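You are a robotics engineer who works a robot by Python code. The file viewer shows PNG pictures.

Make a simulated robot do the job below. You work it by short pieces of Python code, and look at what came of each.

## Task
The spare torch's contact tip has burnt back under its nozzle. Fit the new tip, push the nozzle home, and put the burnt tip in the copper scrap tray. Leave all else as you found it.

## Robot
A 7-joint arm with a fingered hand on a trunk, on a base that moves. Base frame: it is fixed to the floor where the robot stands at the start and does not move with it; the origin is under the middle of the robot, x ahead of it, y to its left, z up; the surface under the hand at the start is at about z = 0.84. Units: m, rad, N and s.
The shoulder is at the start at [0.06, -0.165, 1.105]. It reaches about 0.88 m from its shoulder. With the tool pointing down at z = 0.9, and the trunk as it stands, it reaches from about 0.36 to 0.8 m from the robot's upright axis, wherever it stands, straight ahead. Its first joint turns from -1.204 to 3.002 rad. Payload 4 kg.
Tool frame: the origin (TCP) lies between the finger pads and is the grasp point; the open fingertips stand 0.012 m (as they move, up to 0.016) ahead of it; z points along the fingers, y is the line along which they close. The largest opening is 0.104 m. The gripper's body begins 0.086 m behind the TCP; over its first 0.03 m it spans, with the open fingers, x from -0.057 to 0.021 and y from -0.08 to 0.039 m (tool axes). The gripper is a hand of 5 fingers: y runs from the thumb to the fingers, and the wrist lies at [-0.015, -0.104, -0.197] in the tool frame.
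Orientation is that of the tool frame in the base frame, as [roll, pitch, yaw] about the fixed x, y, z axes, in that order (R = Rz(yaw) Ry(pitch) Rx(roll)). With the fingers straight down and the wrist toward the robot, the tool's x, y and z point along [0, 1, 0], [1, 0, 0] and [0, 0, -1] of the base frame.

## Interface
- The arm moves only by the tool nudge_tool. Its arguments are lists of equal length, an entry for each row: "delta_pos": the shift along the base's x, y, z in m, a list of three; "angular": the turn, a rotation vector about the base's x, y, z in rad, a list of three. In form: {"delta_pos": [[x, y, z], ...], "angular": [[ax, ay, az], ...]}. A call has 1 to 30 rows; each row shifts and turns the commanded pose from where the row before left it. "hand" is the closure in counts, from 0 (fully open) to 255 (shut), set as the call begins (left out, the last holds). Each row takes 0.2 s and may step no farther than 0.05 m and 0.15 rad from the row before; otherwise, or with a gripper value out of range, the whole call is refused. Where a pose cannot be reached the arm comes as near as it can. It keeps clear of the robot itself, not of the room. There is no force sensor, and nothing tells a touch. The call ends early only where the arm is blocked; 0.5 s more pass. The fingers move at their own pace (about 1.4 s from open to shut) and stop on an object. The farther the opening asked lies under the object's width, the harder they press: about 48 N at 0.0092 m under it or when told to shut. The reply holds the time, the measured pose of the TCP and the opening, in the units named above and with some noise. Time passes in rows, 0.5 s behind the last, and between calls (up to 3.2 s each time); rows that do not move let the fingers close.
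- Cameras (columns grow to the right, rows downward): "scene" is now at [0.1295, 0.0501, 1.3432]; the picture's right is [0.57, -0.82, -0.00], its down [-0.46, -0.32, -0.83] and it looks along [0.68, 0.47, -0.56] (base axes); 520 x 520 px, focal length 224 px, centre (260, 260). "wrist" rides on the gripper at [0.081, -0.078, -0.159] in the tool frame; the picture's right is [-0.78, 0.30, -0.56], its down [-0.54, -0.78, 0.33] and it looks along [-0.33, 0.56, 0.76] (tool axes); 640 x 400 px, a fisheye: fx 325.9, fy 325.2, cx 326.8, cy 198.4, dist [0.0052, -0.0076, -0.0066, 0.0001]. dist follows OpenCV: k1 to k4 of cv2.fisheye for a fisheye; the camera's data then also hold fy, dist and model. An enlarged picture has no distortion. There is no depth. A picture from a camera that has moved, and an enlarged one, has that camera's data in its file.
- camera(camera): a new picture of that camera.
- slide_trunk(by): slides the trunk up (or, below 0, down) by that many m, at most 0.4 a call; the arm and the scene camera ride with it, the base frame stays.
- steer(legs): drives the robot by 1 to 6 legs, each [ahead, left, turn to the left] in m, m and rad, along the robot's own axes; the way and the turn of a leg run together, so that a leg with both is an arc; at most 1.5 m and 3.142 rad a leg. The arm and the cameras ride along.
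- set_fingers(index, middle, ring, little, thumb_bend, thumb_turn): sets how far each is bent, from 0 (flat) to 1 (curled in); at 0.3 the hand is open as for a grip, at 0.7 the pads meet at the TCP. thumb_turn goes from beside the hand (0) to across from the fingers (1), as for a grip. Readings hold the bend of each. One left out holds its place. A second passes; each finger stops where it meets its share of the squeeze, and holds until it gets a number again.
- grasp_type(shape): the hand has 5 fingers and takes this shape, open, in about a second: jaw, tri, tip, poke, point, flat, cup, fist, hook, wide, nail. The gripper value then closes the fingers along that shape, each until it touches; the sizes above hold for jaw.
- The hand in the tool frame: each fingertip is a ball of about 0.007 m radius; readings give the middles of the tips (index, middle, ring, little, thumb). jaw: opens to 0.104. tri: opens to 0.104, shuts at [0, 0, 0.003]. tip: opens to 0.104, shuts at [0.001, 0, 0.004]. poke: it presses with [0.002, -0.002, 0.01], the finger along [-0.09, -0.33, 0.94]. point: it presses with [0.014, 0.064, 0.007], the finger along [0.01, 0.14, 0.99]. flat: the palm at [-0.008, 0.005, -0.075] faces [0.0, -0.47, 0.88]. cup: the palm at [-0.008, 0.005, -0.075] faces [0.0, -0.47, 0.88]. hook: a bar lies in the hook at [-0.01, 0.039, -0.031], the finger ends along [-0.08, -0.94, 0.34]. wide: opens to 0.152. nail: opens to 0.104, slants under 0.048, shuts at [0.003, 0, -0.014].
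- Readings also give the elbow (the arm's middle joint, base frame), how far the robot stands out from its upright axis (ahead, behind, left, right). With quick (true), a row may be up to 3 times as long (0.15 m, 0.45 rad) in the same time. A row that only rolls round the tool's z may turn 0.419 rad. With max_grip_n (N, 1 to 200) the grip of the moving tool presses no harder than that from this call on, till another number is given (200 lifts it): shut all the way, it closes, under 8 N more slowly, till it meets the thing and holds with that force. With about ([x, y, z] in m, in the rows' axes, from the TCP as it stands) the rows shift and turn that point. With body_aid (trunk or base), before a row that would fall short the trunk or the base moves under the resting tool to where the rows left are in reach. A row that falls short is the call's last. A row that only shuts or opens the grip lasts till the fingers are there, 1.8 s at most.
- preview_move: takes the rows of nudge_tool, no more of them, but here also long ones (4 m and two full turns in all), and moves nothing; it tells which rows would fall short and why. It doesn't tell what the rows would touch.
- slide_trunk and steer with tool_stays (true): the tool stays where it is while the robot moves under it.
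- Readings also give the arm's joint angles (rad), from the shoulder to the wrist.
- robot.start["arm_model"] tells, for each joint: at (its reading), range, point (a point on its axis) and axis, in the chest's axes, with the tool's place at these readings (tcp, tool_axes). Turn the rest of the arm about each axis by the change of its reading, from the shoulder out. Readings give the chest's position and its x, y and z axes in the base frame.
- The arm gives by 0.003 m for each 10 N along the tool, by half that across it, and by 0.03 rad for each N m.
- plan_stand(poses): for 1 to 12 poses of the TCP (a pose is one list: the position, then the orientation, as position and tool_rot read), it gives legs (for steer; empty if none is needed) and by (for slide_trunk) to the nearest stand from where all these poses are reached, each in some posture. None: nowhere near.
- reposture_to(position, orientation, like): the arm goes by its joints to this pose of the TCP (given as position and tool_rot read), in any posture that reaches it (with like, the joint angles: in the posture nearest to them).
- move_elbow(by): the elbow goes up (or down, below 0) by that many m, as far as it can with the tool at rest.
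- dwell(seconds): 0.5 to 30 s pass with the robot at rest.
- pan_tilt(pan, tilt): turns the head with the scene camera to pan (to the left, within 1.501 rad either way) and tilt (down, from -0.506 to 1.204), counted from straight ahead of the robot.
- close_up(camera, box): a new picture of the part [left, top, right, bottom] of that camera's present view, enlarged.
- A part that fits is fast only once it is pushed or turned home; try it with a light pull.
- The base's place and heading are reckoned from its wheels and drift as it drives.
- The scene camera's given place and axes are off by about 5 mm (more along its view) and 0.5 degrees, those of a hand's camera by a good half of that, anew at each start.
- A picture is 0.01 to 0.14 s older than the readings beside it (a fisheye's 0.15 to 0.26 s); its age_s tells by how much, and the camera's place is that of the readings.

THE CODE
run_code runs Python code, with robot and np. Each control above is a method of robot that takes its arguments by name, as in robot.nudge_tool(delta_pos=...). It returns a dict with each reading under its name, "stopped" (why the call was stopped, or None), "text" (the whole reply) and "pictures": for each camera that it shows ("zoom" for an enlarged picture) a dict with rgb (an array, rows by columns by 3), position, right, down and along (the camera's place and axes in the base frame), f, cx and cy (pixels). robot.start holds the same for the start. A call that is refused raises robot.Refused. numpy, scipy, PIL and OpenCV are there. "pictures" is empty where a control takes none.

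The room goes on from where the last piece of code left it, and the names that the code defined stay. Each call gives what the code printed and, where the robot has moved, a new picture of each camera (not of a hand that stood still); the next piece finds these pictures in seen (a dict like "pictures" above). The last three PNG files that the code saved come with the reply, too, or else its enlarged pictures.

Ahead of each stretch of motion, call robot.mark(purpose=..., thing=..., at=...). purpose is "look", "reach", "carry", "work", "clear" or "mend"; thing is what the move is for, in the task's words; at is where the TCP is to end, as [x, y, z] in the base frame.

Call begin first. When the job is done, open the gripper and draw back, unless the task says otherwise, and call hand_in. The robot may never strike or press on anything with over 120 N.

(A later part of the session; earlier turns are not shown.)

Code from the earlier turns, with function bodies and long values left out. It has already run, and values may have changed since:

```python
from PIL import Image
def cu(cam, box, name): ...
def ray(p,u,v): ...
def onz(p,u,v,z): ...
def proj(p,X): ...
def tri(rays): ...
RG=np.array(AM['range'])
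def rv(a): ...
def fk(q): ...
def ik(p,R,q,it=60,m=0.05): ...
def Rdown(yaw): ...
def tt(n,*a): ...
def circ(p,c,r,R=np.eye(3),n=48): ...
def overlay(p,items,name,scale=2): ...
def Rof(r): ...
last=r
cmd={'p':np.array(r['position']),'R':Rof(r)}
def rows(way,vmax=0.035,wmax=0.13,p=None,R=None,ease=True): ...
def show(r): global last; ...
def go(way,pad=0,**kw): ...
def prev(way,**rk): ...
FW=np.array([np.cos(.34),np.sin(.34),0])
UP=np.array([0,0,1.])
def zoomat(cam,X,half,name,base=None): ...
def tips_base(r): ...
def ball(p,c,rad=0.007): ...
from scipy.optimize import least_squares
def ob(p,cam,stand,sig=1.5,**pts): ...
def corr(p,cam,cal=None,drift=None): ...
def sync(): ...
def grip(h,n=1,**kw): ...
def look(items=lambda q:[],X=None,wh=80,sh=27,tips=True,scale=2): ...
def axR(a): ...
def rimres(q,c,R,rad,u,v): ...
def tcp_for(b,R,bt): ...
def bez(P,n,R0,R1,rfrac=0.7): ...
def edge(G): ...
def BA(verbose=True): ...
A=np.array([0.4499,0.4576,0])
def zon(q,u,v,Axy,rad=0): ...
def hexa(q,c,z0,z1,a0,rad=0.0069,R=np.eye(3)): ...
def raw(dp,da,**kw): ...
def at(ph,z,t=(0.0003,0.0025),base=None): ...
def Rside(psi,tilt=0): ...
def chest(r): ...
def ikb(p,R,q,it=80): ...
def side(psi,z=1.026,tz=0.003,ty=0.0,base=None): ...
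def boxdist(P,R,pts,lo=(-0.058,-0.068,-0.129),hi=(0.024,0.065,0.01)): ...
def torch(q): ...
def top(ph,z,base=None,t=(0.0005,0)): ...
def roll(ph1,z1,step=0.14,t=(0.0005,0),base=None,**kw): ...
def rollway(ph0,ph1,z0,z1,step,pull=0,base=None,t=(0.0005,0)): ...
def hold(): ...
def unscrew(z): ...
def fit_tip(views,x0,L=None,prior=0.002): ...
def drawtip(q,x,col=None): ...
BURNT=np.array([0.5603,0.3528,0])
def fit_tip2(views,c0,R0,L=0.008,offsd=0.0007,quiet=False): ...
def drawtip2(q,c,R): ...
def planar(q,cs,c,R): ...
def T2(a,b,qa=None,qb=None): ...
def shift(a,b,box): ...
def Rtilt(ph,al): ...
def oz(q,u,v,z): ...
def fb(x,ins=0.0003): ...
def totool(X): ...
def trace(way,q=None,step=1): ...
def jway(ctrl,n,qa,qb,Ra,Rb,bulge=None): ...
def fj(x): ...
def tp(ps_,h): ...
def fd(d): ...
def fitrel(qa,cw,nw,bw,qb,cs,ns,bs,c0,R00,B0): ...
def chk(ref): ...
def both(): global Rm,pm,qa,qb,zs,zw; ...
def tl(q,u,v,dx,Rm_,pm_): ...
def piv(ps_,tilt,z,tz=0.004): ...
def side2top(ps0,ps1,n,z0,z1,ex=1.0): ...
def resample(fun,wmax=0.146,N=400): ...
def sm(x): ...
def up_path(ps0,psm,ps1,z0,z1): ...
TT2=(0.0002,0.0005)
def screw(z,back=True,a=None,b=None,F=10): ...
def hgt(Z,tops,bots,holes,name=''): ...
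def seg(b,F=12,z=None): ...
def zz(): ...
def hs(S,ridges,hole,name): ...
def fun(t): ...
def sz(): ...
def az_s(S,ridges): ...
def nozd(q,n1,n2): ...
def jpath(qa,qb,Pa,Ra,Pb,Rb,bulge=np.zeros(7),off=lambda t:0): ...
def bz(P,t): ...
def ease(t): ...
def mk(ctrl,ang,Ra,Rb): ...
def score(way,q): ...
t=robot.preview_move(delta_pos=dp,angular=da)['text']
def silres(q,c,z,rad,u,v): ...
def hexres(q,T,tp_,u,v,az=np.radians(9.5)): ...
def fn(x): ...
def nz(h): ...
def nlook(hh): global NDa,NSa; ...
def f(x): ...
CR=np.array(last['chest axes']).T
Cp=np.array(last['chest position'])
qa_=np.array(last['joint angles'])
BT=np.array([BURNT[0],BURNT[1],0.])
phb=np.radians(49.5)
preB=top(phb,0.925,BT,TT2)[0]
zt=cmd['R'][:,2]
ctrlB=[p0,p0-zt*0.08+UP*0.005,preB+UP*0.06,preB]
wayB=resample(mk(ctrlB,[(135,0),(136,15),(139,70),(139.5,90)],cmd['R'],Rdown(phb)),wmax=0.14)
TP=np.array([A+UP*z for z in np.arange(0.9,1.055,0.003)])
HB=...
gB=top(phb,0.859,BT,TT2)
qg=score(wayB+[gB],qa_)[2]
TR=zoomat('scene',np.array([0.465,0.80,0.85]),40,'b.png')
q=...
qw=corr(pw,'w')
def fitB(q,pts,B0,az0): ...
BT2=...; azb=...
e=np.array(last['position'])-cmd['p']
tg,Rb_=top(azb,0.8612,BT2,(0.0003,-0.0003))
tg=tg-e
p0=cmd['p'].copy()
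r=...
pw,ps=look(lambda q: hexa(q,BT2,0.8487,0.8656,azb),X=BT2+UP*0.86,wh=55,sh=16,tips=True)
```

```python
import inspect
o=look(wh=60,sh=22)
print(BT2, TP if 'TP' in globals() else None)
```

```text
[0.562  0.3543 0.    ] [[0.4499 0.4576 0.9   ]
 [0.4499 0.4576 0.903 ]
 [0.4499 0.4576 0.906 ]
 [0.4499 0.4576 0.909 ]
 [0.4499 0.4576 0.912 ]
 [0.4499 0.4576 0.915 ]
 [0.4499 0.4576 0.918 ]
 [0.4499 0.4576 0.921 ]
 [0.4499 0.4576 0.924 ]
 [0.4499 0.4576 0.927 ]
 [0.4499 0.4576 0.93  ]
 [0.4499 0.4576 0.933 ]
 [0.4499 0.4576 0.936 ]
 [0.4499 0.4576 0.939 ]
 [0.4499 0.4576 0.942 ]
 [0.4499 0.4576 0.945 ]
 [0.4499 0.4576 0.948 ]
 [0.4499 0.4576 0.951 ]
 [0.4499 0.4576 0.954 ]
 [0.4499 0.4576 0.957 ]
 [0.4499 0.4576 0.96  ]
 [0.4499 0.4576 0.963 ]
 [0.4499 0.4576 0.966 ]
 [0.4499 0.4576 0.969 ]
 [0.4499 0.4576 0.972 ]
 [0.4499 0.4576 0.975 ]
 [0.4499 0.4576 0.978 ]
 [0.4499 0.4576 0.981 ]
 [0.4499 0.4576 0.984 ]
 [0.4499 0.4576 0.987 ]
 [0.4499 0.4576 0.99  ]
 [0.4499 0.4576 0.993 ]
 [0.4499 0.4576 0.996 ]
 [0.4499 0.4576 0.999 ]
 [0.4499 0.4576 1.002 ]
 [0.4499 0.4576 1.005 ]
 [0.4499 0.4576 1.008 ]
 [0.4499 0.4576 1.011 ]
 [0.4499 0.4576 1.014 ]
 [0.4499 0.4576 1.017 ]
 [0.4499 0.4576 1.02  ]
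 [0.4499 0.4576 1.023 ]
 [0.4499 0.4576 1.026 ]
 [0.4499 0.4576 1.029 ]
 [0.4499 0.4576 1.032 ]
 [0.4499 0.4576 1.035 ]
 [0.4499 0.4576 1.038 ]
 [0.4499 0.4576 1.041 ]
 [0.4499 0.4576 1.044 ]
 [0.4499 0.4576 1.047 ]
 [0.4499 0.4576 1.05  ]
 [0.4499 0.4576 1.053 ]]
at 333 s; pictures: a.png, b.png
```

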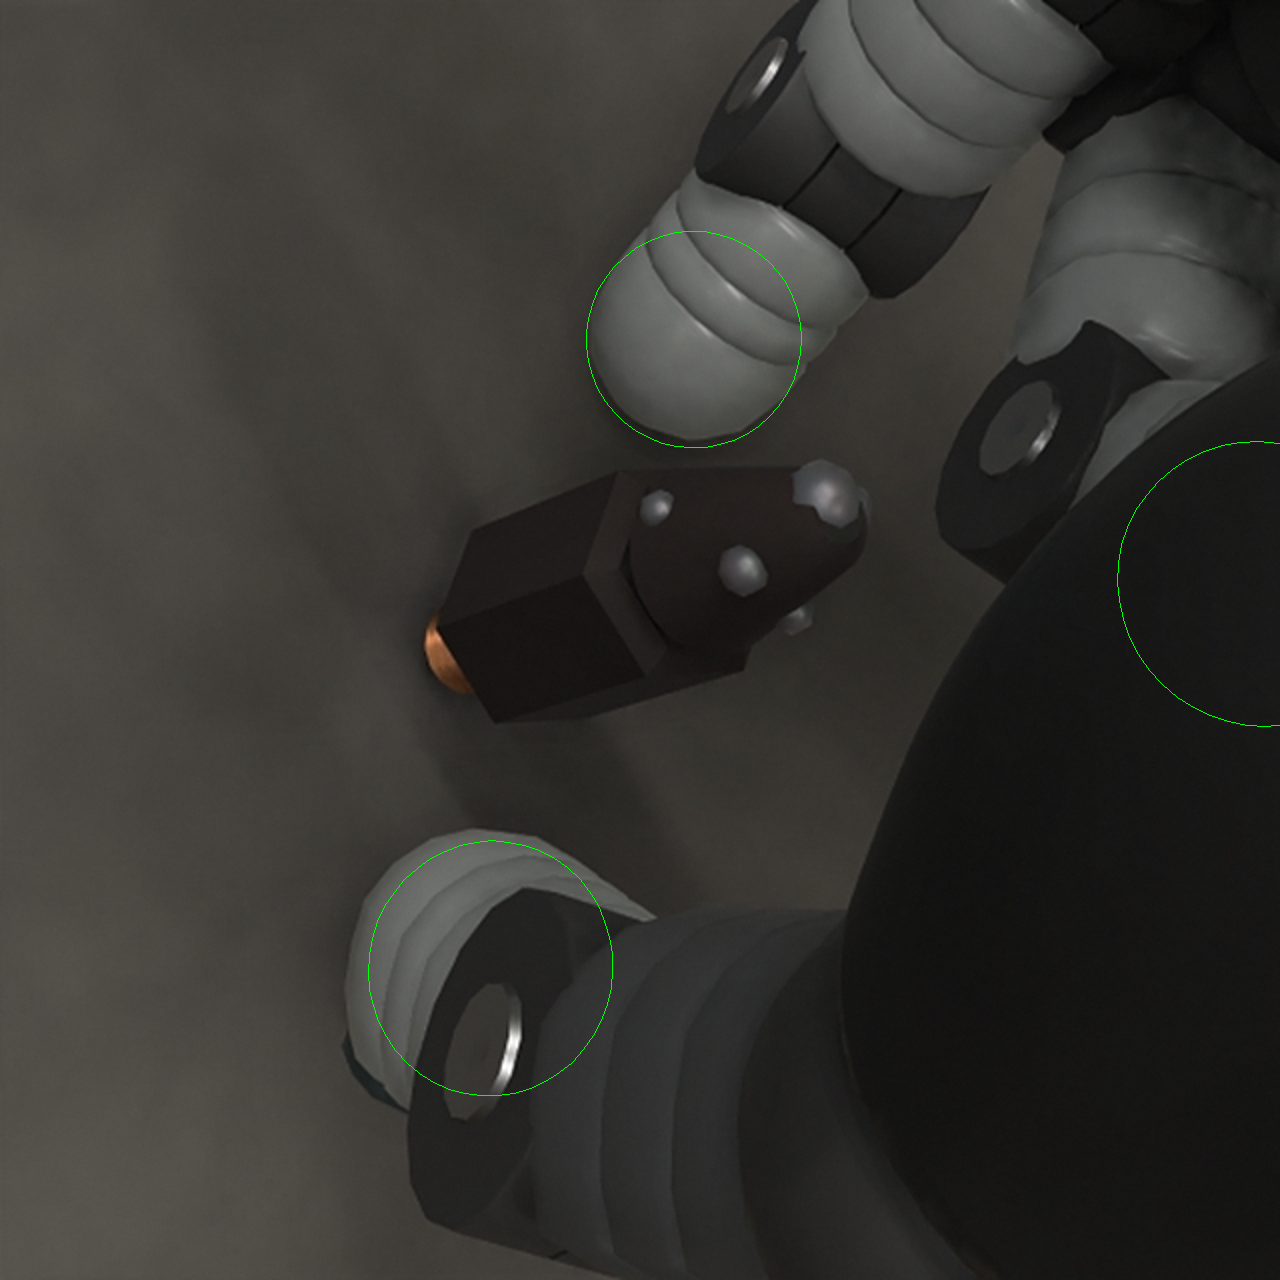

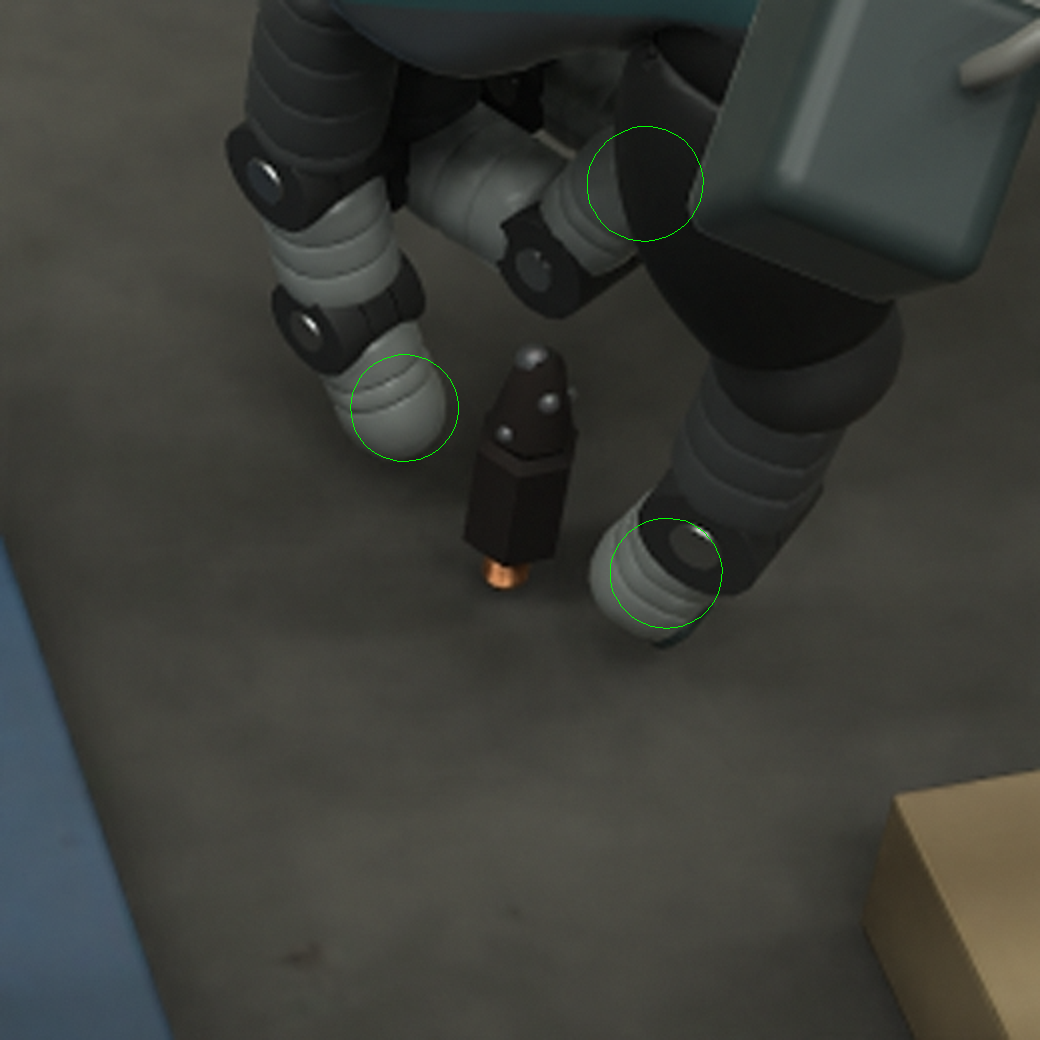

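```python
robot.mark(purpose="reach",thing="burnt tip",at=[0.563,0.354,0.860])
p=cmd['p']+cmd['R']@np.array([0.0012,-0.0005,0])+UP*0.0008
r=go([(p,cmd['R'])],pad=5,hand=255,max_grip_n=8)
print(r['bend'],r['fingertips'],r['width'])
o=look(wh=60,sh=22)
```

```text
t 335.1 stop None pos [0.5614 0.3525 0.86  ] err [-0.0021  0.0007  0.003 ] yaw 0.909 rerr [0.0012 0.0041 0.0006] w 0.0082
  q [0.787, 1.007, -0.789, 1.77, 1.201, -1.077, 0.005] elbow [0.2979, 0.0254, 1.0189] bend [0.67, 0.96, 0.98, 0.99, 0.66, 1.0]
[0.67, 0.96, 0.98, 0.99, 0.66, 1.0] [[0.001, 0.0095, 0.0042], [-0.0094, -0.0039, -0.0513], [-0.025, -0.0072, -0.0602], [-0.0358, -0.008, -0.0656], [-0.0003, -0.0121, 0.0029]] 0.0082
at 335 s; pictures: scene, wrist, a.png, b.png
```

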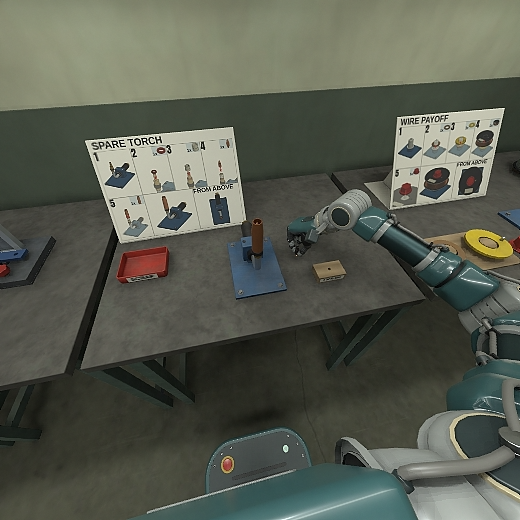

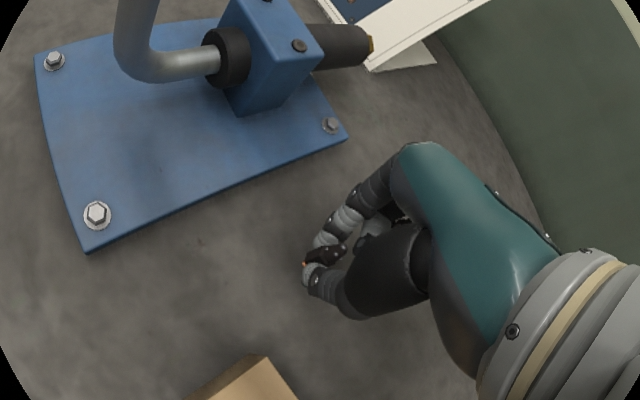

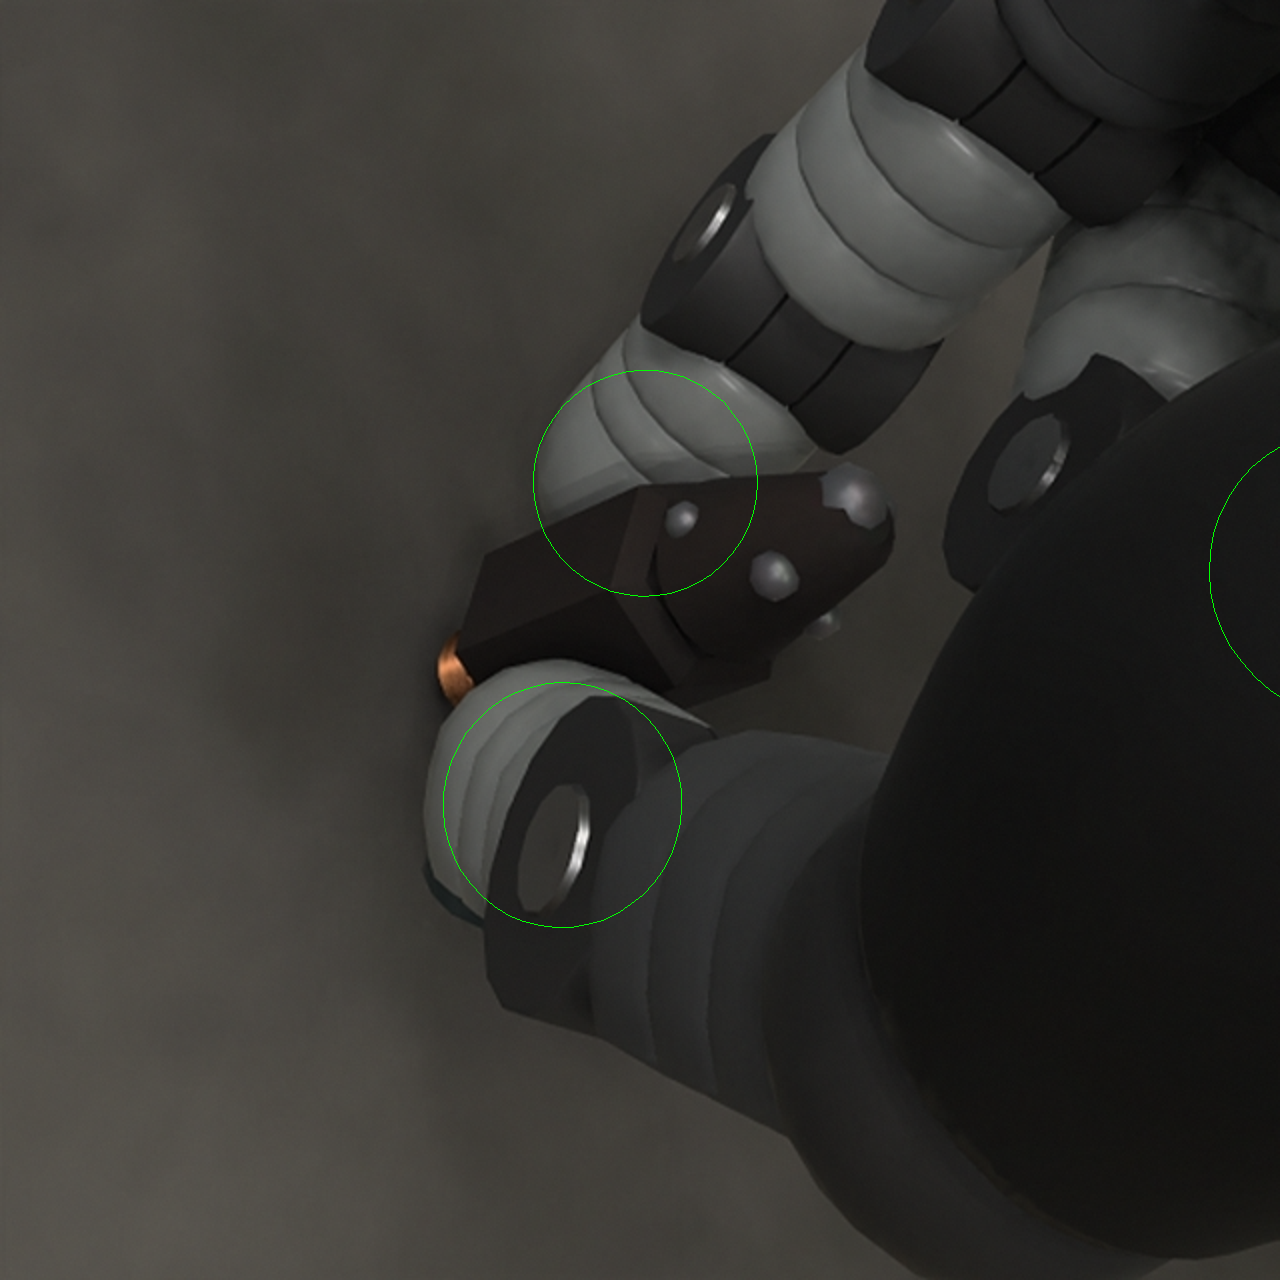

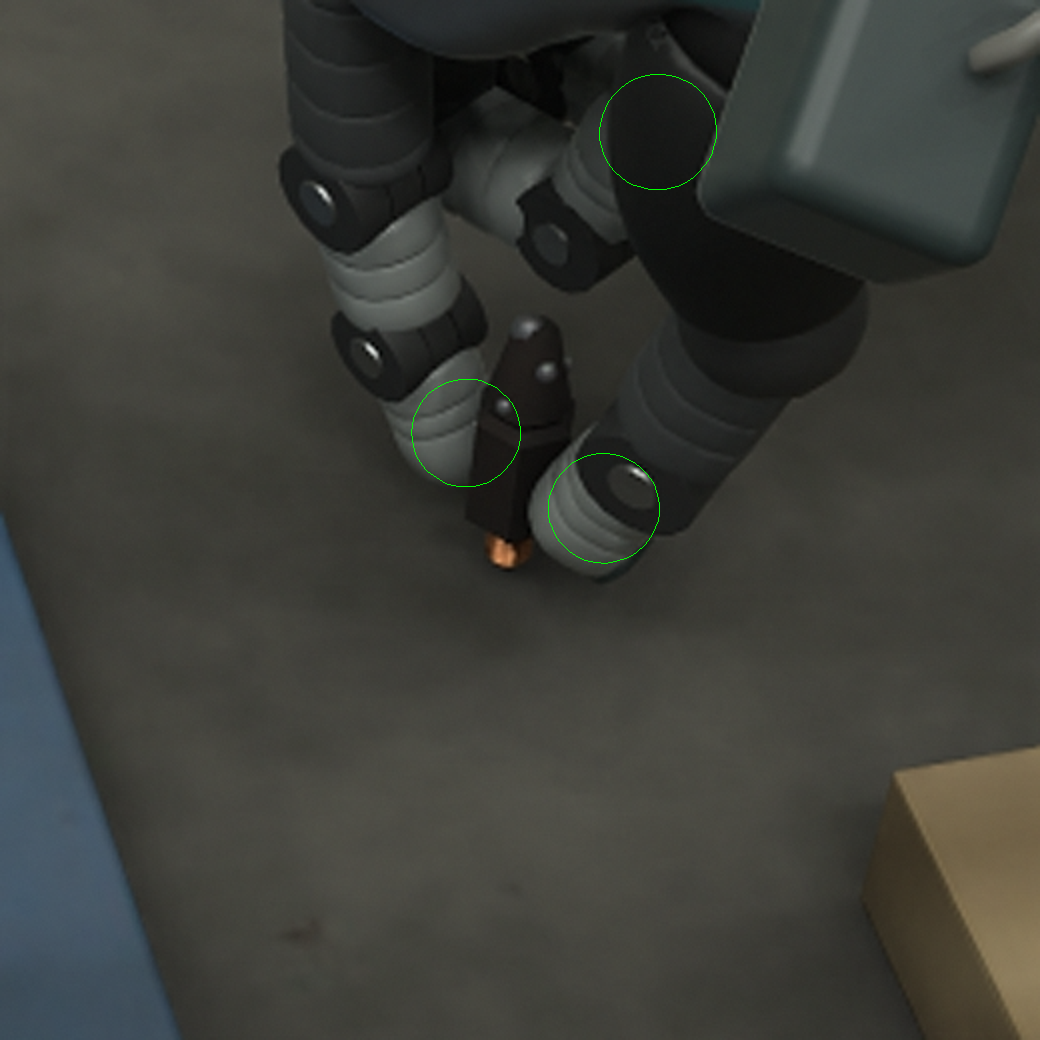

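```python
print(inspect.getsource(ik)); print(last.keys())
CR=np.array(last['chest_axes']).T;Cp=np.array(last['chest_position'])
q=np.array(last['joint_angles'])
t,Rr,ps,as_=fk(q)
print(CR@t+Cp,last['position']);print((CR@ps.T).T+Cp,last['elbow'])
sc=robot.camera(camera='scene')['pictures']['scene']
z=cu('scene',[90,190,200,300],'a.png')
```

```text
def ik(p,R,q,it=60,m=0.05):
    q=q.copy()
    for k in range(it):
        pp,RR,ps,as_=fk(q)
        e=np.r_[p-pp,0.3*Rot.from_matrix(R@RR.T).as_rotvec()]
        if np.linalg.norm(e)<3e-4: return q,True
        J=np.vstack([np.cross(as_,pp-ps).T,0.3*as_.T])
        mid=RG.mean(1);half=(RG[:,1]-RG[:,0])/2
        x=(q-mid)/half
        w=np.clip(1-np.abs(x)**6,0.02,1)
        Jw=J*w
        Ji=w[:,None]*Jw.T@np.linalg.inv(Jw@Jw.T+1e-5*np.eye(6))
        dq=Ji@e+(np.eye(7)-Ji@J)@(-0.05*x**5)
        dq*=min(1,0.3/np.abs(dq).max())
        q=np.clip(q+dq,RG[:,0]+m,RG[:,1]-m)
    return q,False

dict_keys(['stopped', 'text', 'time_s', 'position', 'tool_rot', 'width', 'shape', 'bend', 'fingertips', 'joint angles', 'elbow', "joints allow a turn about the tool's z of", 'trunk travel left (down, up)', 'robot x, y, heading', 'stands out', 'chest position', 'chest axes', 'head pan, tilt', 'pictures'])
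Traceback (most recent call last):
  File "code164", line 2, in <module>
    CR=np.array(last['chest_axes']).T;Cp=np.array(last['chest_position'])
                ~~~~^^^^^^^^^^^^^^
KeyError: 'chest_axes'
at 335 s; pictures: none, as the robot has not moved
```

```python
CR=np.array(last['chest axes']).T;Cp=np.array(last['chest position'])
q=np.array(last['joint angles'])
t,Rr,ps,as_=fk(q)
print(CR@t+Cp,last['position']);print((CR@ps.T).T+Cp,last['elbow'])
print(RG)
z=cu('scene',[90,190,200,300],'a.png')
```

```text
[0.5587 0.3547 0.862 ] [0.5614, 0.3525, 0.86]
[[0.0434 0.3042 1.1456]
 [0.0666 0.2382 1.1455]
 [0.1315 0.1697 1.1069]
 [0.298  0.0231 1.0184]
 [0.3753 0.0927 1.0266]
 [0.5067 0.263  1.0593]
 [0.5269 0.2891 1.0154]] [0.2979, 0.0254, 1.0189]
[[-1.1519  2.9671]
 [-0.4014  2.5656]
 [-2.5656  2.5656]
 [ 0.0349  2.5133]
 [-2.8623  2.8623]
 [-2.0071  2.0071]
 [-3.002   3.002 ]]
at 335 s; pictures: a.png
```

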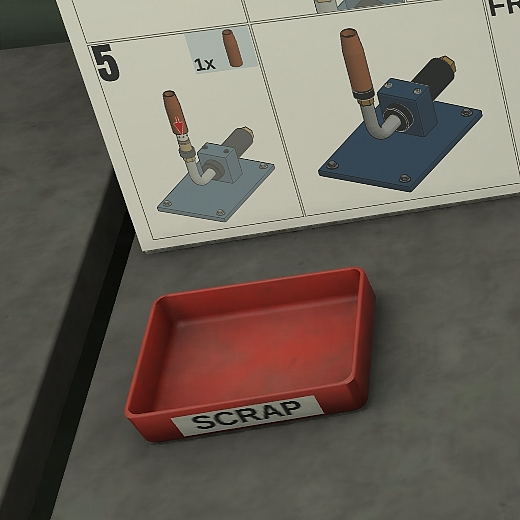

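```python
def segd(a,b,P):
    d=b-a;s=np.clip(((P-a)@d)/(d@d),0,1);return np.linalg.norm(P-(a+s[:,None]*d),axis=1).min()
def clear(q,Cp_):
    t,R,ps,_=fk(q);P=(CR@ps.T).T+Cp_;T=CR@t+Cp_;Rt=CR@R
    cam=T+Rt@np.array([0.081,-0.078,-0.159]);palm=T+Rt@np.array([-0.015,-0.02,-0.10])
    return dict(up=segd(P[1],P[3],TP),fore=segd(P[3],P[5],TP),wr=segd(P[5],P[6],TP),hand=min(segd(P[6],palm,TP),segd(palm,T,TP)),cam=segd(cam,cam+1e-4,TP)),P
Cp0=np.array(last['chest position']);q_now=np.array(last['joint angles'])
gB=cmd['p'].copy();RB=cmd['R'].copy()
TR=np.array([0.465,0.80,0])
def carry(dz,phf,ctrlf):
    tg,Rt=top(np.radians(phf),0.865,TR,TT2)
    ctrl=ctrlf(gB+UP*dz,tg)
    return resample(mk(ctrl,[(52+90,90),(phf+90,90)],RB,Rt)),tg,Rt
for dz in (0,0.06,0.10,0.14):
  for phf in (52,65,80):
    Cp=Cp0+UP*dz
    way,tg,Rt=carry(dz,phf,lambda g,tg:[g,np.r_[g[:2],1.13],np.r_[g[:2],1.16],np.array([0.52,0.58,1.18]),np.r_[tg[:2],1.16],np.r_[tg[:2],1.10],tg])
    q=q_now.copy();mn={};ok_=True
    for w in way:
        q,ok=ikb(w[0],w[1],q);ok_&=ok
        c,P=clear(q,Cp)
        for k in c: mn[k]=min(mn.get(k,9),c[k])
    print(dz,phf,len(way),ok_,{k:round(v,3) for k,v in mn.items()},'end',{k:round(v,3) for k,v in c.items()},P[3].round(3),q.round(2))
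Cp=Cp0.copy()
```

```text
0 52 22 True {'up': np.float64(0.112), 'fore': np.float64(0.08), 'wr': np.float64(0.19), 'hand': np.float64(0.121), 'cam': np.float64(0.117)} end {'up': np.float64(0.113), 'fore': np.float64(0.08), 'wr': np.float64(0.253), 'hand': np.float64(0.277), 'cam': np.float64(0.344)} [0.358 0.392 1.059] [ 1.3  -0.09 -1.4   1.06  0.87 -1.06  0.64]
0 65 22 True {'up': np.float64(0.113), 'fore': np.float64(0.072), 'wr': np.float64(0.19), 'hand': np.float64(0.121), 'cam': np.float64(0.119)} end {'up': np.float64(0.116), 'fore': np.float64(0.072), 'wr': np.float64(0.241), 'hand': np.float64(0.271), 'cam': np.float64(0.319)} [0.358 0.387 1.052] [ 1.28 -0.07 -1.34  1.02  1.01 -1.    0.3 ]
0 80 22 True {'up': np.float64(0.112), 'fore': np.float64(0.068), 'wr': np.float64(0.191), 'hand': np.float64(0.121), 'cam': np.float64(0.12)} end {'up': np.float64(0.115), 'fore': np.float64(0.068), 'wr': np.float64(0.237), 'hand': np.float64(0.27), 'cam': np.float64(0.29)} [0.355 0.392 1.05 ] [ 1.26 -0.09 -1.27  0.92  1.21 -1.   -0.13]
0.06 52 21 True {'up': np.float64(0.127), 'fore': np.float64(0.095), 'wr': np.float64(0.198), 'hand': np.float64(0.125), 'cam': np.float64(0.133)} end {'up': np.float64(0.128), 'fore': np.float64(0.095), 'wr': np.float64(0.253), 'hand': np.float64(0.277), 'cam': np.float64(0.344)} [0.342 0.396 1.082] [ 1.18 -0.11 -1.39  0.98  0.77 -0.98  0.61]
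0.06 65 21 True {'up': np.float64(0.127), 'fore': np.float64(0.086), 'wr': np.float64(0.199), 'hand': np.float64(0.125), 'cam': np.float64(0.134)} end {'up': np.float64(0.128), 'fore': np.float64(0.086), 'wr': np.float64(0.241), 'hand': np.float64(0.271), 'cam': np.float64(0.319)} [0.343 0.392 1.078] [ 1.17 -0.1  -1.33  0.94  0.93 -0.92  0.25]
0.06 80 21 True {'up': np.float64(0.127), 'fore': np.float64(0.082), 'wr': np.float64(0.199), 'hand': np.float64(0.125), 'cam': np.float64(0.136)} end {'up': np.float64(0.128), 'fore': np.float64(0.082), 'wr': np.float64(0.237), 'hand': np.float64(0.27), 'cam': np.float64(0.29)} [0.339 0.398 1.079] [ 1.16 -0.12 -1.26  0.83  1.16 -0.91 -0.21]
0.1 52 20 True {'up': np.float64(0.141), 'fore': np.float64(0.109), 'wr': np.float64(0.213), 'hand': np.float64(0.127), 'cam': np.float64(0.156)} end {'up': np.float64(0.142), 'fore': np.float64(0.109), 'wr': np.float64(0.253), 'hand': np.float64(0.277), 'cam': np.float64(0.344)} [0.328 0.401 1.1  ] [ 1.11 -0.14 -1.38  0.9   0.72 -0.91  0.58]
0.1 65 20 True {'up': np.float64(0.141), 'fore': np.float64(0.1), 'wr': np.float64(0.214), 'hand': np.float64(0.127), 'cam': np.float64(0.157)} end {'up': np.float64(0.142), 'fore': np.float64(0.1), 'wr': np.float64(0.241), 'hand': np.float64(0.271), 'cam': np.float64(0.319)} [0.329 0.398 1.099] [ 1.1  -0.13 -1.32  0.86  0.9  -0.85  0.2 ]
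0.1 80 20 True {'up': np.float64(0.142), 'fore': np.float64(0.097), 'wr': np.float64(0.215), 'hand': np.float64(0.127), 'cam': np.float64(0.159)} end {'up': np.float64(0.143), 'fore': np.float64(0.097), 'wr': np.float64(0.237), 'hand': np.float64(0.27), 'cam': np.float64(0.29)} [0.326 0.406 1.102] [ 1.11 -0.16 -1.25  0.73  1.15 -0.85 -0.29]
0.14 52 19 True {'up': np.float64(0.16), 'fore': np.float64(0.126), 'wr': np.float64(0.234), 'hand': np.float64(0.129), 'cam': np.float64(0.185)} end {'up': np.float64(0.162), 'fore': np.float64(0.126), 'wr': np.float64(0.253), 'hand': np.float64(0.277), 'cam': np.float64(0.344)} [0.312 0.41  1.123] [ 1.04 -0.18 -1.36  0.79  0.68 -0.83  0.54]
0.14 65 19 True {'up': np.float64(0.159), 'fore': np.float64(0.118), 'wr': np.float64(0.235), 'hand': np.float64(0.129), 'cam': np.float64(0.186)} end {'up': np.float64(0.161), 'fore': np.float64(0.118), 'wr': np.float64(0.241), 'hand': np.float64(0.271), 'cam': np.float64(0.319)} [0.313 0.408 1.124] [ 1.04 -0.18 -1.31  0.74  0.88 -0.77  0.13]
0.14 80 19 True {'up': np.float64(0.161), 'fore': np.float64(0.118), 'wr': np.float64(0.236), 'hand': np.float64(0.129), 'cam': np.float64(0.188)} end {'up': np.float64(0.165), 'fore': np.float64(0.118), 'wr': np.float64(0.237), 'hand': np.float64(0.269), 'cam': np.float64(0.29)} [0.309 0.42  1.131] [ 1.06 -0.22 -1.22  0.59  1.16 -0.78 -0.4 ]
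at 335 s; pictures: none, as the robot has not moved
```

```python
for dz in (0.14,0.16,0.18):
  for phf in (35,45,52):
    Cp=Cp0+UP*dz
    way,tg,Rt=carry(dz,phf,lambda g,tg:[g,np.r_[g[:2],1.13],np.array([0.55,0.48,1.18]),np.array([0.49,0.70,1.16]),np.r_[tg[:2],1.10],np.r_[tg[:2],1.0],tg])
    q=q_now.copy();mn={};ok_=True
    for w in way:
        q,ok=ikb(w[0],w[1],q);ok_&=ok
        c,P=clear(q,Cp)
        for k in c: mn[k]=min(mn.get(k,9),c[k])
    # worst swivel
    S,E,Wr=P[1],P[3],P[5];u=(Wr-S)/np.linalg.norm(Wr-S);worst=9
    for a in np.linspace(0,2*np.pi,37):
        E2=S+rv(u*a)@(E-S);worst=min(worst,segd(S,E2,TP),segd(E2,Wr,TP))
    print(dz,phf,len(way),ok_,{k:round(float(v),3) for k,v in mn.items()},'worst',round(worst,3),P[3].round(3),q.round(2))
Cp=Cp0.copy()
```

```text
0.14 35 18 True {'up': 0.163, 'fore': 0.142, 'wr': 0.228, 'hand': 0.12, 'cam': 0.179} worst 0.145 [0.302 0.425 1.125] [ 1.04 -0.23 -1.4   0.77  0.49 -0.96  0.94]
0.14 45 18 True {'up': 0.16, 'fore': 0.132, 'wr': 0.229, 'hand': 0.12, 'cam': 0.18} worst 0.133 [0.308 0.414 1.122] [ 1.04 -0.2  -1.36  0.79  0.57 -0.89  0.71]
0.14 52 18 True {'up': 0.16, 'fore': 0.127, 'wr': 0.23, 'hand': 0.12, 'cam': 0.181} worst 0.126 [0.31  0.41  1.121] [ 1.03 -0.18 -1.34  0.79  0.66 -0.84  0.53]
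0.16 35 18 True {'up': 0.173, 'fore': 0.151, 'wr': 0.239, 'hand': 0.122, 'cam': 0.193} worst 0.156 [0.292 0.431 1.138] [ 1.02 -0.26 -1.39  0.7   0.46 -0.91  0.93]
0.16 45 18 True {'up': 0.171, 'fore': 0.142, 'wr': 0.24, 'hand': 0.122, 'cam': 0.195} worst 0.143 [0.299 0.42  1.135] [ 1.01 -0.22 -1.36  0.72  0.56 -0.83  0.69]
0.16 52 18 True {'up': 0.17, 'fore': 0.136, 'wr': 0.24, 'hand': 0.122, 'cam': 0.195} worst 0.137 [0.302 0.416 1.135] [ 1.01 -0.21 -1.34  0.72  0.65 -0.79  0.5 ]
0.18 35 18 True {'up': 0.185, 'fore': 0.162, 'wr': 0.244, 'hand': 0.124, 'cam': 0.208} worst 0.169 [0.282 0.439 1.154] [ 0.99 -0.3  -1.39  0.61  0.45 -0.85  0.91]
0.18 45 18 True {'up': 0.182, 'fore': 0.152, 'wr': 0.245, 'hand': 0.124, 'cam': 0.209} worst 0.156 [0.288 0.428 1.151] [ 0.99 -0.26 -1.35  0.64  0.55 -0.77  0.67]
0.18 52 18 True {'up': 0.182, 'fore': 0.146, 'wr': 0.246, 'hand': 0.124, 'cam': 0.209} worst 0.149 [0.292 0.424 1.15 ] [ 0.99 -0.24 -1.33  0.63  0.65 -0.73  0.47]
at 335 s; pictures: none, as the robot has not moved
```

```python
robot.mark(purpose="carry",thing="burnt tip",at=[0.465,0.80,0.865])
r=robot.slide_trunk(by=0.16);show(r)
cmd['p']=cmd['p']+UP*0.16
print(r['text'])
o=look(wh=60,sh=22)
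```

```text
t 337.6 stop None pos [0.5613 0.3539 1.0189] err [-0.0022  0.0021  0.1619] yaw 0.909 rerr [0.0012 0.0041 0.0006] w 0.0077
  q [0.805, 1.014, -0.813, 1.772, 1.206, -1.068, 0.014] elbow [0.3006, 0.0236, 1.1809] bend [0.67, 1.0, 1.0, 1.0, 0.67, 1.0]
time_s: 337.6
position: [0.5613, 0.3539, 1.0189]
tool_rot: [-3.14, -0.004, 2.48]
width: 0.0077
shape: tip
bend: [0.67, 1.0, 1.0, 1.0, 0.67, 1.0]
fingertips: [[0.001, 0.0095, 0.0042], [-0.0099, -0.0023, -0.0586], [-0.0254, -0.0046, -0.0645], [-0.0368, -0.0052, -0.0704], [-0.0003, -0.0121, 0.0029]]
joint angles: [0.805, 1.014, -0.813, 1.772, 1.206, -1.068, 0.014]
elbow: [0.3006, 0.0236, 1.1809]
trunk travel left (down, up): [-0.8, 0.11]
robot x, y, heading: [-0.0456, 0.3752, 0.342]
stands out: [0.619, 0.24, 0.24, 0.529]
chest position: [-0.0404, 0.3717, 1.3041]
chest axes: [[0.9436, 0.331, -0.0024], [-0.331, 0.9436, 0.0033], [0.0034, -0.0024, 1.0]]
head pan, tilt: [-0.201, 0.848]
at 338 s; pictures: scene, wrist, a.png, b.png
```

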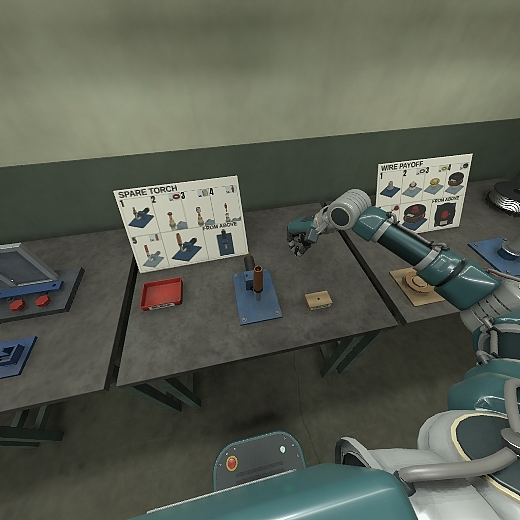

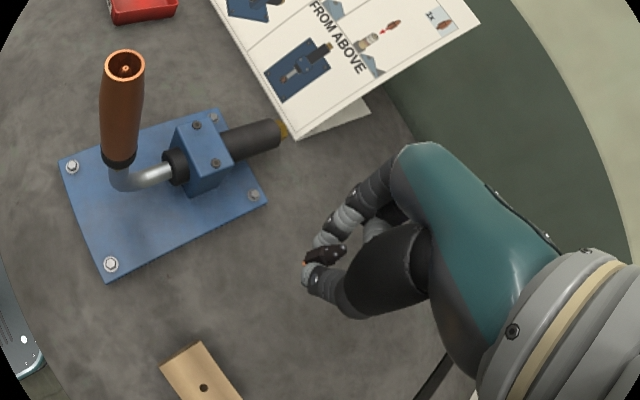

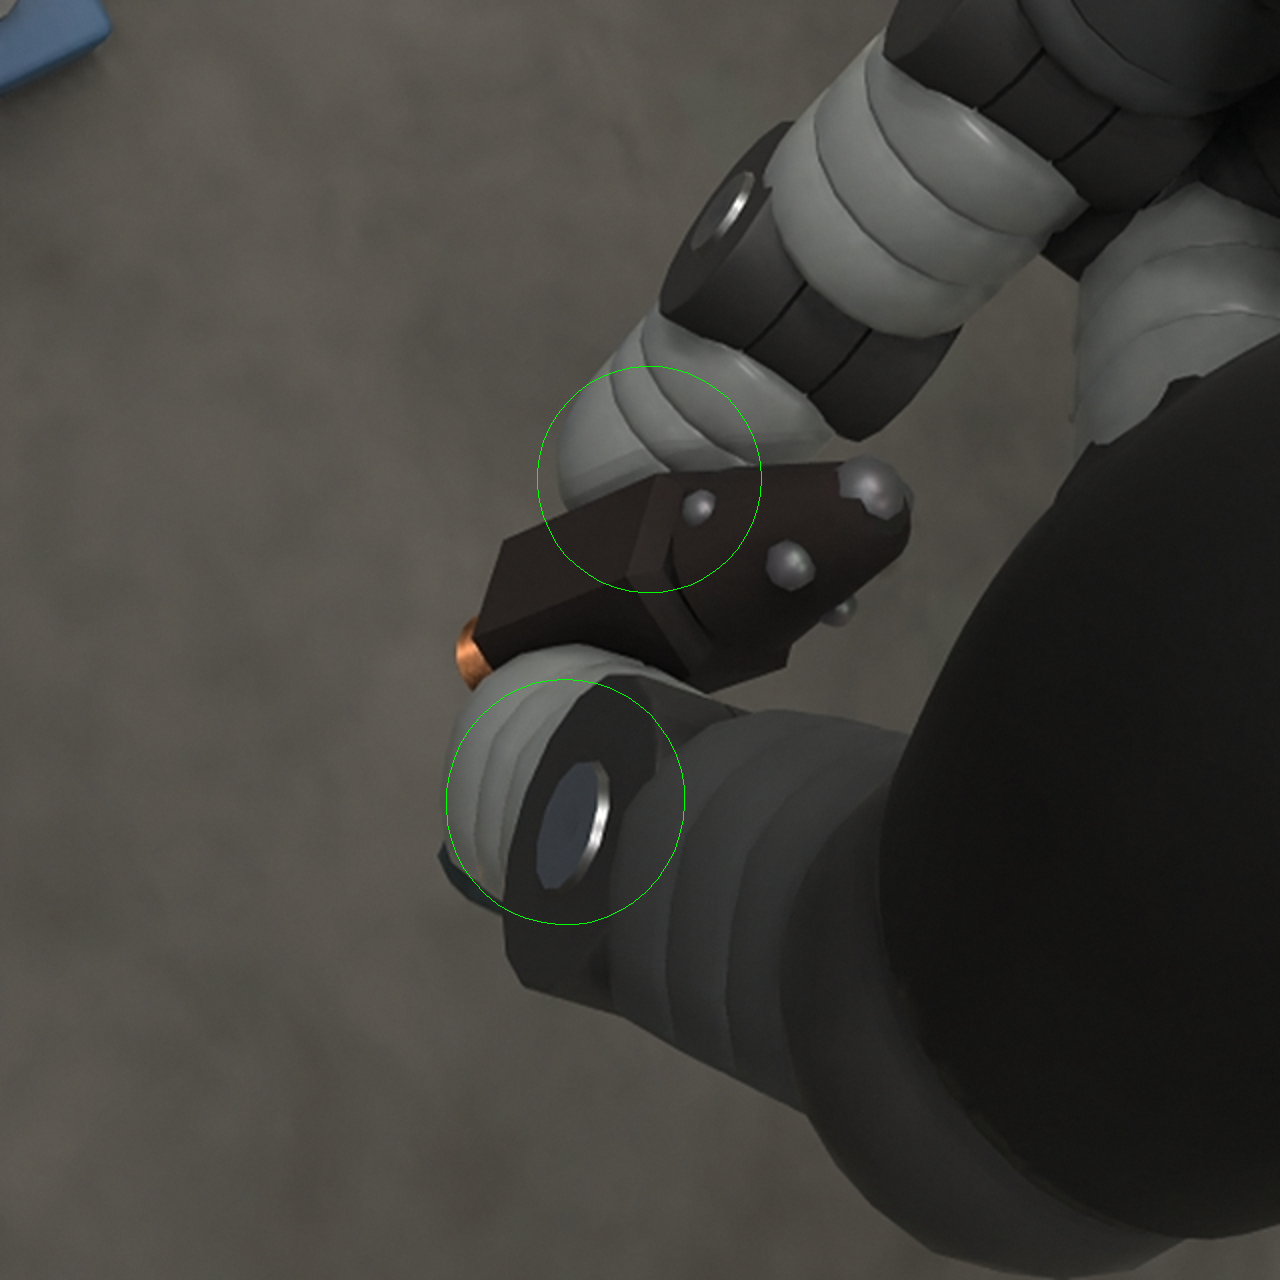

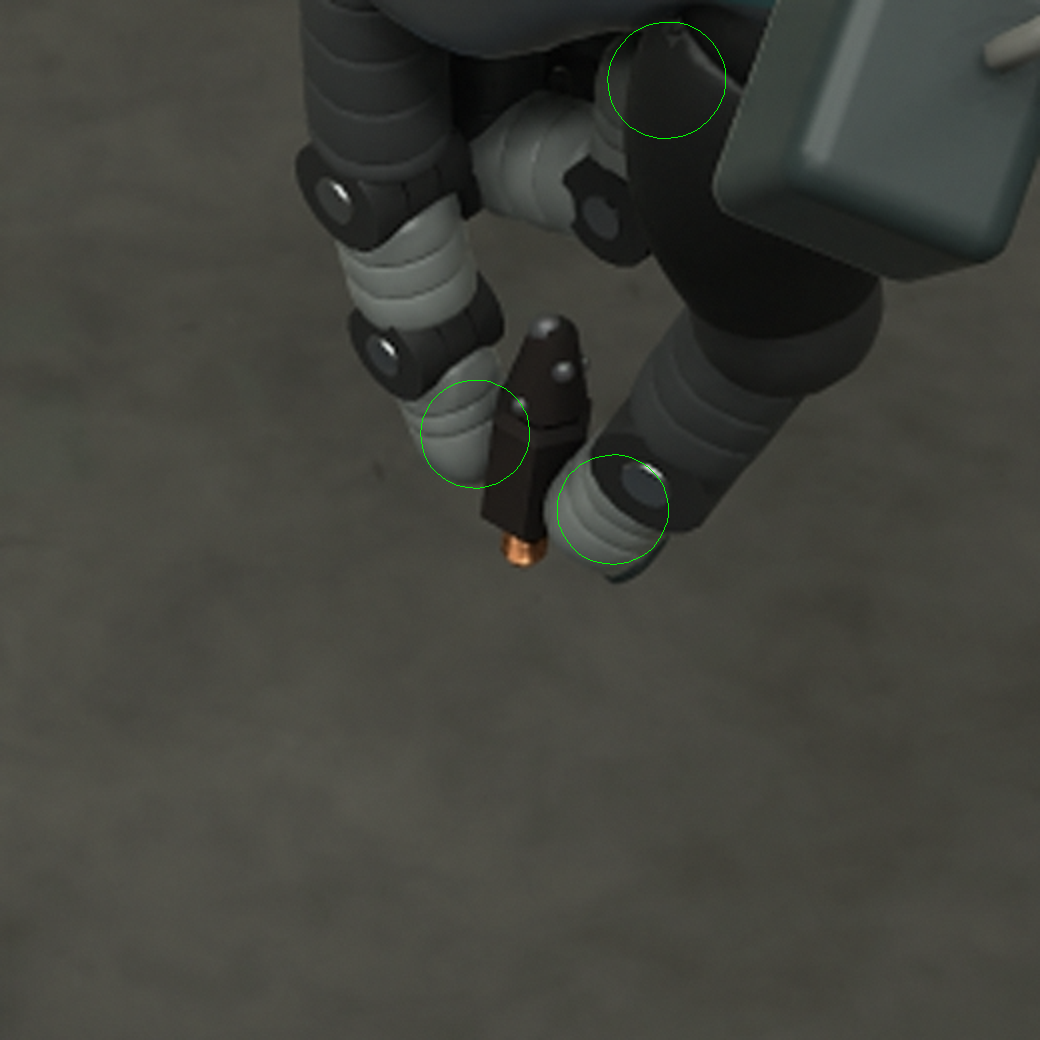

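```python
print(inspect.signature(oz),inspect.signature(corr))
z=cu('scene',[120,245,210,335],'a.png')
CR=np.array(last['chest axes']).T;Cp=np.array(last['chest position']);q_now=np.array(last['joint angles'])
g=cmd['p'].copy();phf=45
tg,Rt=top(np.radians(phf),0.905,TR,TT2)
ctrl=[g,np.array([0.565,0.37,1.13]),np.array([0.555,0.48,1.17]),np.array([0.49,0.70,1.15]),np.r_[tg[:2],1.08],np.r_[tg[:2],1.0],tg]
wayC=resample(mk(ctrl,[(52+90,90),(phf+90,90)],RB,Rt))
q=q_now.copy()
for w in wayC:
    q,ok=ikb(w[0],w[1],q);c,P=clear(q,Cp)
    print(w[0].round(3),'fwd',round(w[0]@FW,3),ok,{k:round(float(v),3) for k,v in c.items()})
prev(wayC,wmax=0.148)
```

```text
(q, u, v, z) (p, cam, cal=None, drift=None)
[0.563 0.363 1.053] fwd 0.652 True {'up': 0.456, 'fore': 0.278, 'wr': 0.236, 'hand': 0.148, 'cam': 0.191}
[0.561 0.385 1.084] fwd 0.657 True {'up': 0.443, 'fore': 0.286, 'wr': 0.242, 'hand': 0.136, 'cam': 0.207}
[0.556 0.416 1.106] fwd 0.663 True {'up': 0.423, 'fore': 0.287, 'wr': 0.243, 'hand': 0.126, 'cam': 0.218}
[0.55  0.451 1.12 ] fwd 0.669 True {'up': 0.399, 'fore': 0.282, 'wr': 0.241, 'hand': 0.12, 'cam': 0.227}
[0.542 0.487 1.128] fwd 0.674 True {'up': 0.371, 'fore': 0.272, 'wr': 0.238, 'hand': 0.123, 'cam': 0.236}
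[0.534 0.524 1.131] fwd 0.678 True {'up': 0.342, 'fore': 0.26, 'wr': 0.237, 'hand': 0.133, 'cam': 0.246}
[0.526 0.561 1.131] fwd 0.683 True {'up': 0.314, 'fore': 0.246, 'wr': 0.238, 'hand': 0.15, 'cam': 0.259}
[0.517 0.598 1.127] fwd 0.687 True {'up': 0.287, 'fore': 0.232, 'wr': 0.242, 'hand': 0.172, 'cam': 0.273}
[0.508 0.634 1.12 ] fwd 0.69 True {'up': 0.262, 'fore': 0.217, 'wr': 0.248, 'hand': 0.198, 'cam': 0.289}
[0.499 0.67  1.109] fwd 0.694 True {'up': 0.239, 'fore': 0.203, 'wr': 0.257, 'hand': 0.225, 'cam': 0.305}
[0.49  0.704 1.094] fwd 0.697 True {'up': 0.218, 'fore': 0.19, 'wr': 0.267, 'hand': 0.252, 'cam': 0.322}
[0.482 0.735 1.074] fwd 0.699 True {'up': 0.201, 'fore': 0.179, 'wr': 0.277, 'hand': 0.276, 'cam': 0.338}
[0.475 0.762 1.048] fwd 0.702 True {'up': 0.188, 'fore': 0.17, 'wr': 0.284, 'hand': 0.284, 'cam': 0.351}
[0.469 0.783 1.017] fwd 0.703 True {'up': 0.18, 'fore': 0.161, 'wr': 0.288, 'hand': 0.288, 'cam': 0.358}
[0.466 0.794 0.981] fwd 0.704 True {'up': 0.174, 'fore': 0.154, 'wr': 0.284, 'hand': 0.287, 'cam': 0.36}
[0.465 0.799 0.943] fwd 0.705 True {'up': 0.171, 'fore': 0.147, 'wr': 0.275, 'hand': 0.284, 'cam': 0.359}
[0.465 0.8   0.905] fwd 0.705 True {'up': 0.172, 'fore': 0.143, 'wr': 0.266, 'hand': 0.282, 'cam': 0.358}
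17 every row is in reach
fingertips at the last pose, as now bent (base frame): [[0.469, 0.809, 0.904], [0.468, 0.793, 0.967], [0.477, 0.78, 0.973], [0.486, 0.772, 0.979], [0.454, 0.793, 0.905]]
at 338 s; pictures: scene, wrist, a.png
```

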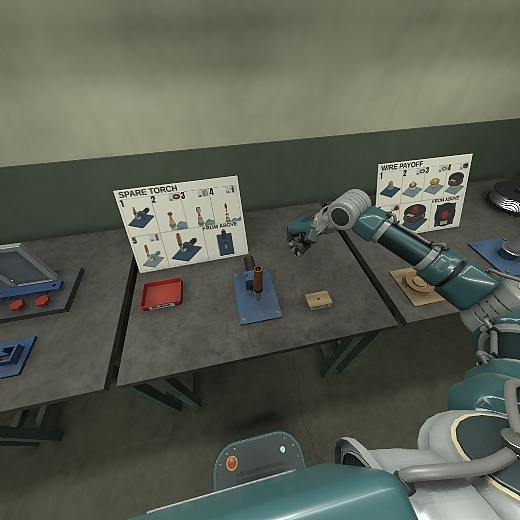

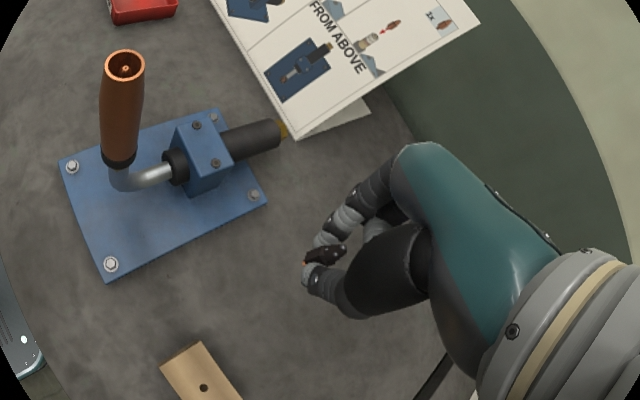

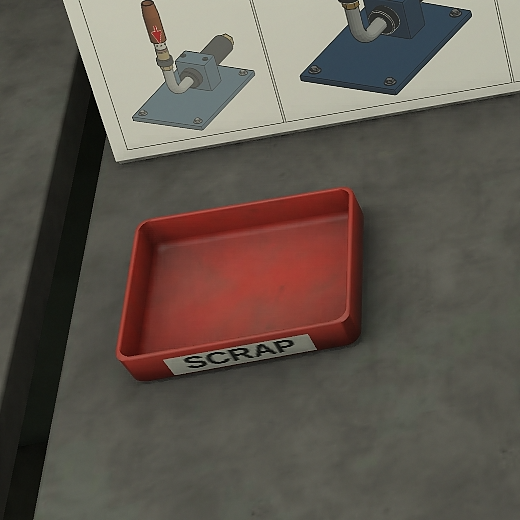

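```python
TRAY0=z
qz=corr(z,'s')
C=[oz(qz,u,v,0.865) for u,v in ((138,221),(354,186),(350,320),(116,359))]
print(np.round(C,3),np.mean(C,0).round(3))
for u,v in ((117,162),(519,94)):
    X=oz(qz,u,v,0.842);print(X.round(3),X@FW)
print([round(c@FW,3) for c in C])
```

```text
[[0.556 0.958 0.865]
 [0.58  0.895 0.865]
 [0.526 0.87  0.865]
 [0.502 0.936 0.865]] [0.541 0.915 0.865]
[0.597 0.999 0.842] 0.8955963089969899
[0.646 0.874 0.842] 0.9002865844120105
[np.float64(0.844), np.float64(0.845), np.float64(0.787), np.float64(0.785)]
at 338 s; pictures: none, as the robot has not moved
```

```python
def ray0(p,u,v,zz):
    d=np.array(p['along'])+np.array(p['right'])*(u-p['cx'])/p['f']+np.array(p['down'])*(v-p['cy'])/p['f']
    o=np.array(p['position']);return o+d*(zz-o[2])/d[2]
for pp in (z,qz):
    C=[ray0(pp,u,v,0.865) for u,v in ((138,221),(354,186),(350,320),(116,359))]
    print(np.round(C,3),np.mean(C,0).round(3),[round(c@FW,3) for c in C])
    for u,v in ((117,162),(519,94)):
        X=ray0(pp,u,v,0.842);print(X.round(3),X@FW)
```

```text
[[0.49  0.875 0.865]
 [0.534 0.752 0.865]
 [0.44  0.719 0.865]
 [0.398 0.842 0.865]] [0.465 0.797 0.865] [np.float64(0.754), np.float64(0.754), np.float64(0.655), np.float64(0.656)]
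[0.547 0.928 0.842] 0.8254773197793137
[0.641 0.68  0.842] 0.8310036869044005
[[0.479 0.871 0.865]
 [0.522 0.749 0.865]
 [0.43  0.717 0.865]
 [0.388 0.838 0.865]] [0.455 0.794 0.865] [np.float64(0.742), np.float64(0.742), np.float64(0.644), np.float64(0.645)]
[0.535 0.924 0.842] 0.8128658052400586
[0.628 0.678 0.842] 0.8183592377649902
at 338 s; pictures: none, as the robot has not moved
```

```python
TR=np.array([0.461,0.797,0])
tg,Rt=top(np.radians(phf),0.900,TR,TT2)
ctrl=[g,np.array([0.565,0.37,1.13]),np.array([0.555,0.48,1.17]),np.array([0.49,0.70,1.15]),np.r_[tg[:2],1.08],np.r_[tg[:2],1.0],tg]
wayC=resample(mk(ctrl,[(52+90,90),(phf+90,90)],RB,Rt))
# ease the last stretch
a,b=wayC[-2],wayC[-1]
wayC=wayC[:-1]+[(a[0]+(b[0]-a[0])*0.65,b[1],0.05),b]
robot.mark(purpose="carry",thing="burnt tip",at=[0.461,0.797,0.863])
r=go(wayC,wmax=0.148)
o=look(wh=130,sh=45)
```

```text
t 342.4 stop None pos [0.4586 0.7986 0.9016] err [-0.0022  0.0021  0.0016] yaw 0.789 rerr [-0.0061  0.0004  0.0038] w 0.0078
  q [1.134, -0.154, -1.527, 0.902, 0.689, -0.909, 0.833] elbow [0.327, 0.4067, 1.1643] bend [0.67, 1.0, 1.0, 1.0, 0.67, 1.0]
at 342 s; pictures: scene, wrist, a.png, b.png
```

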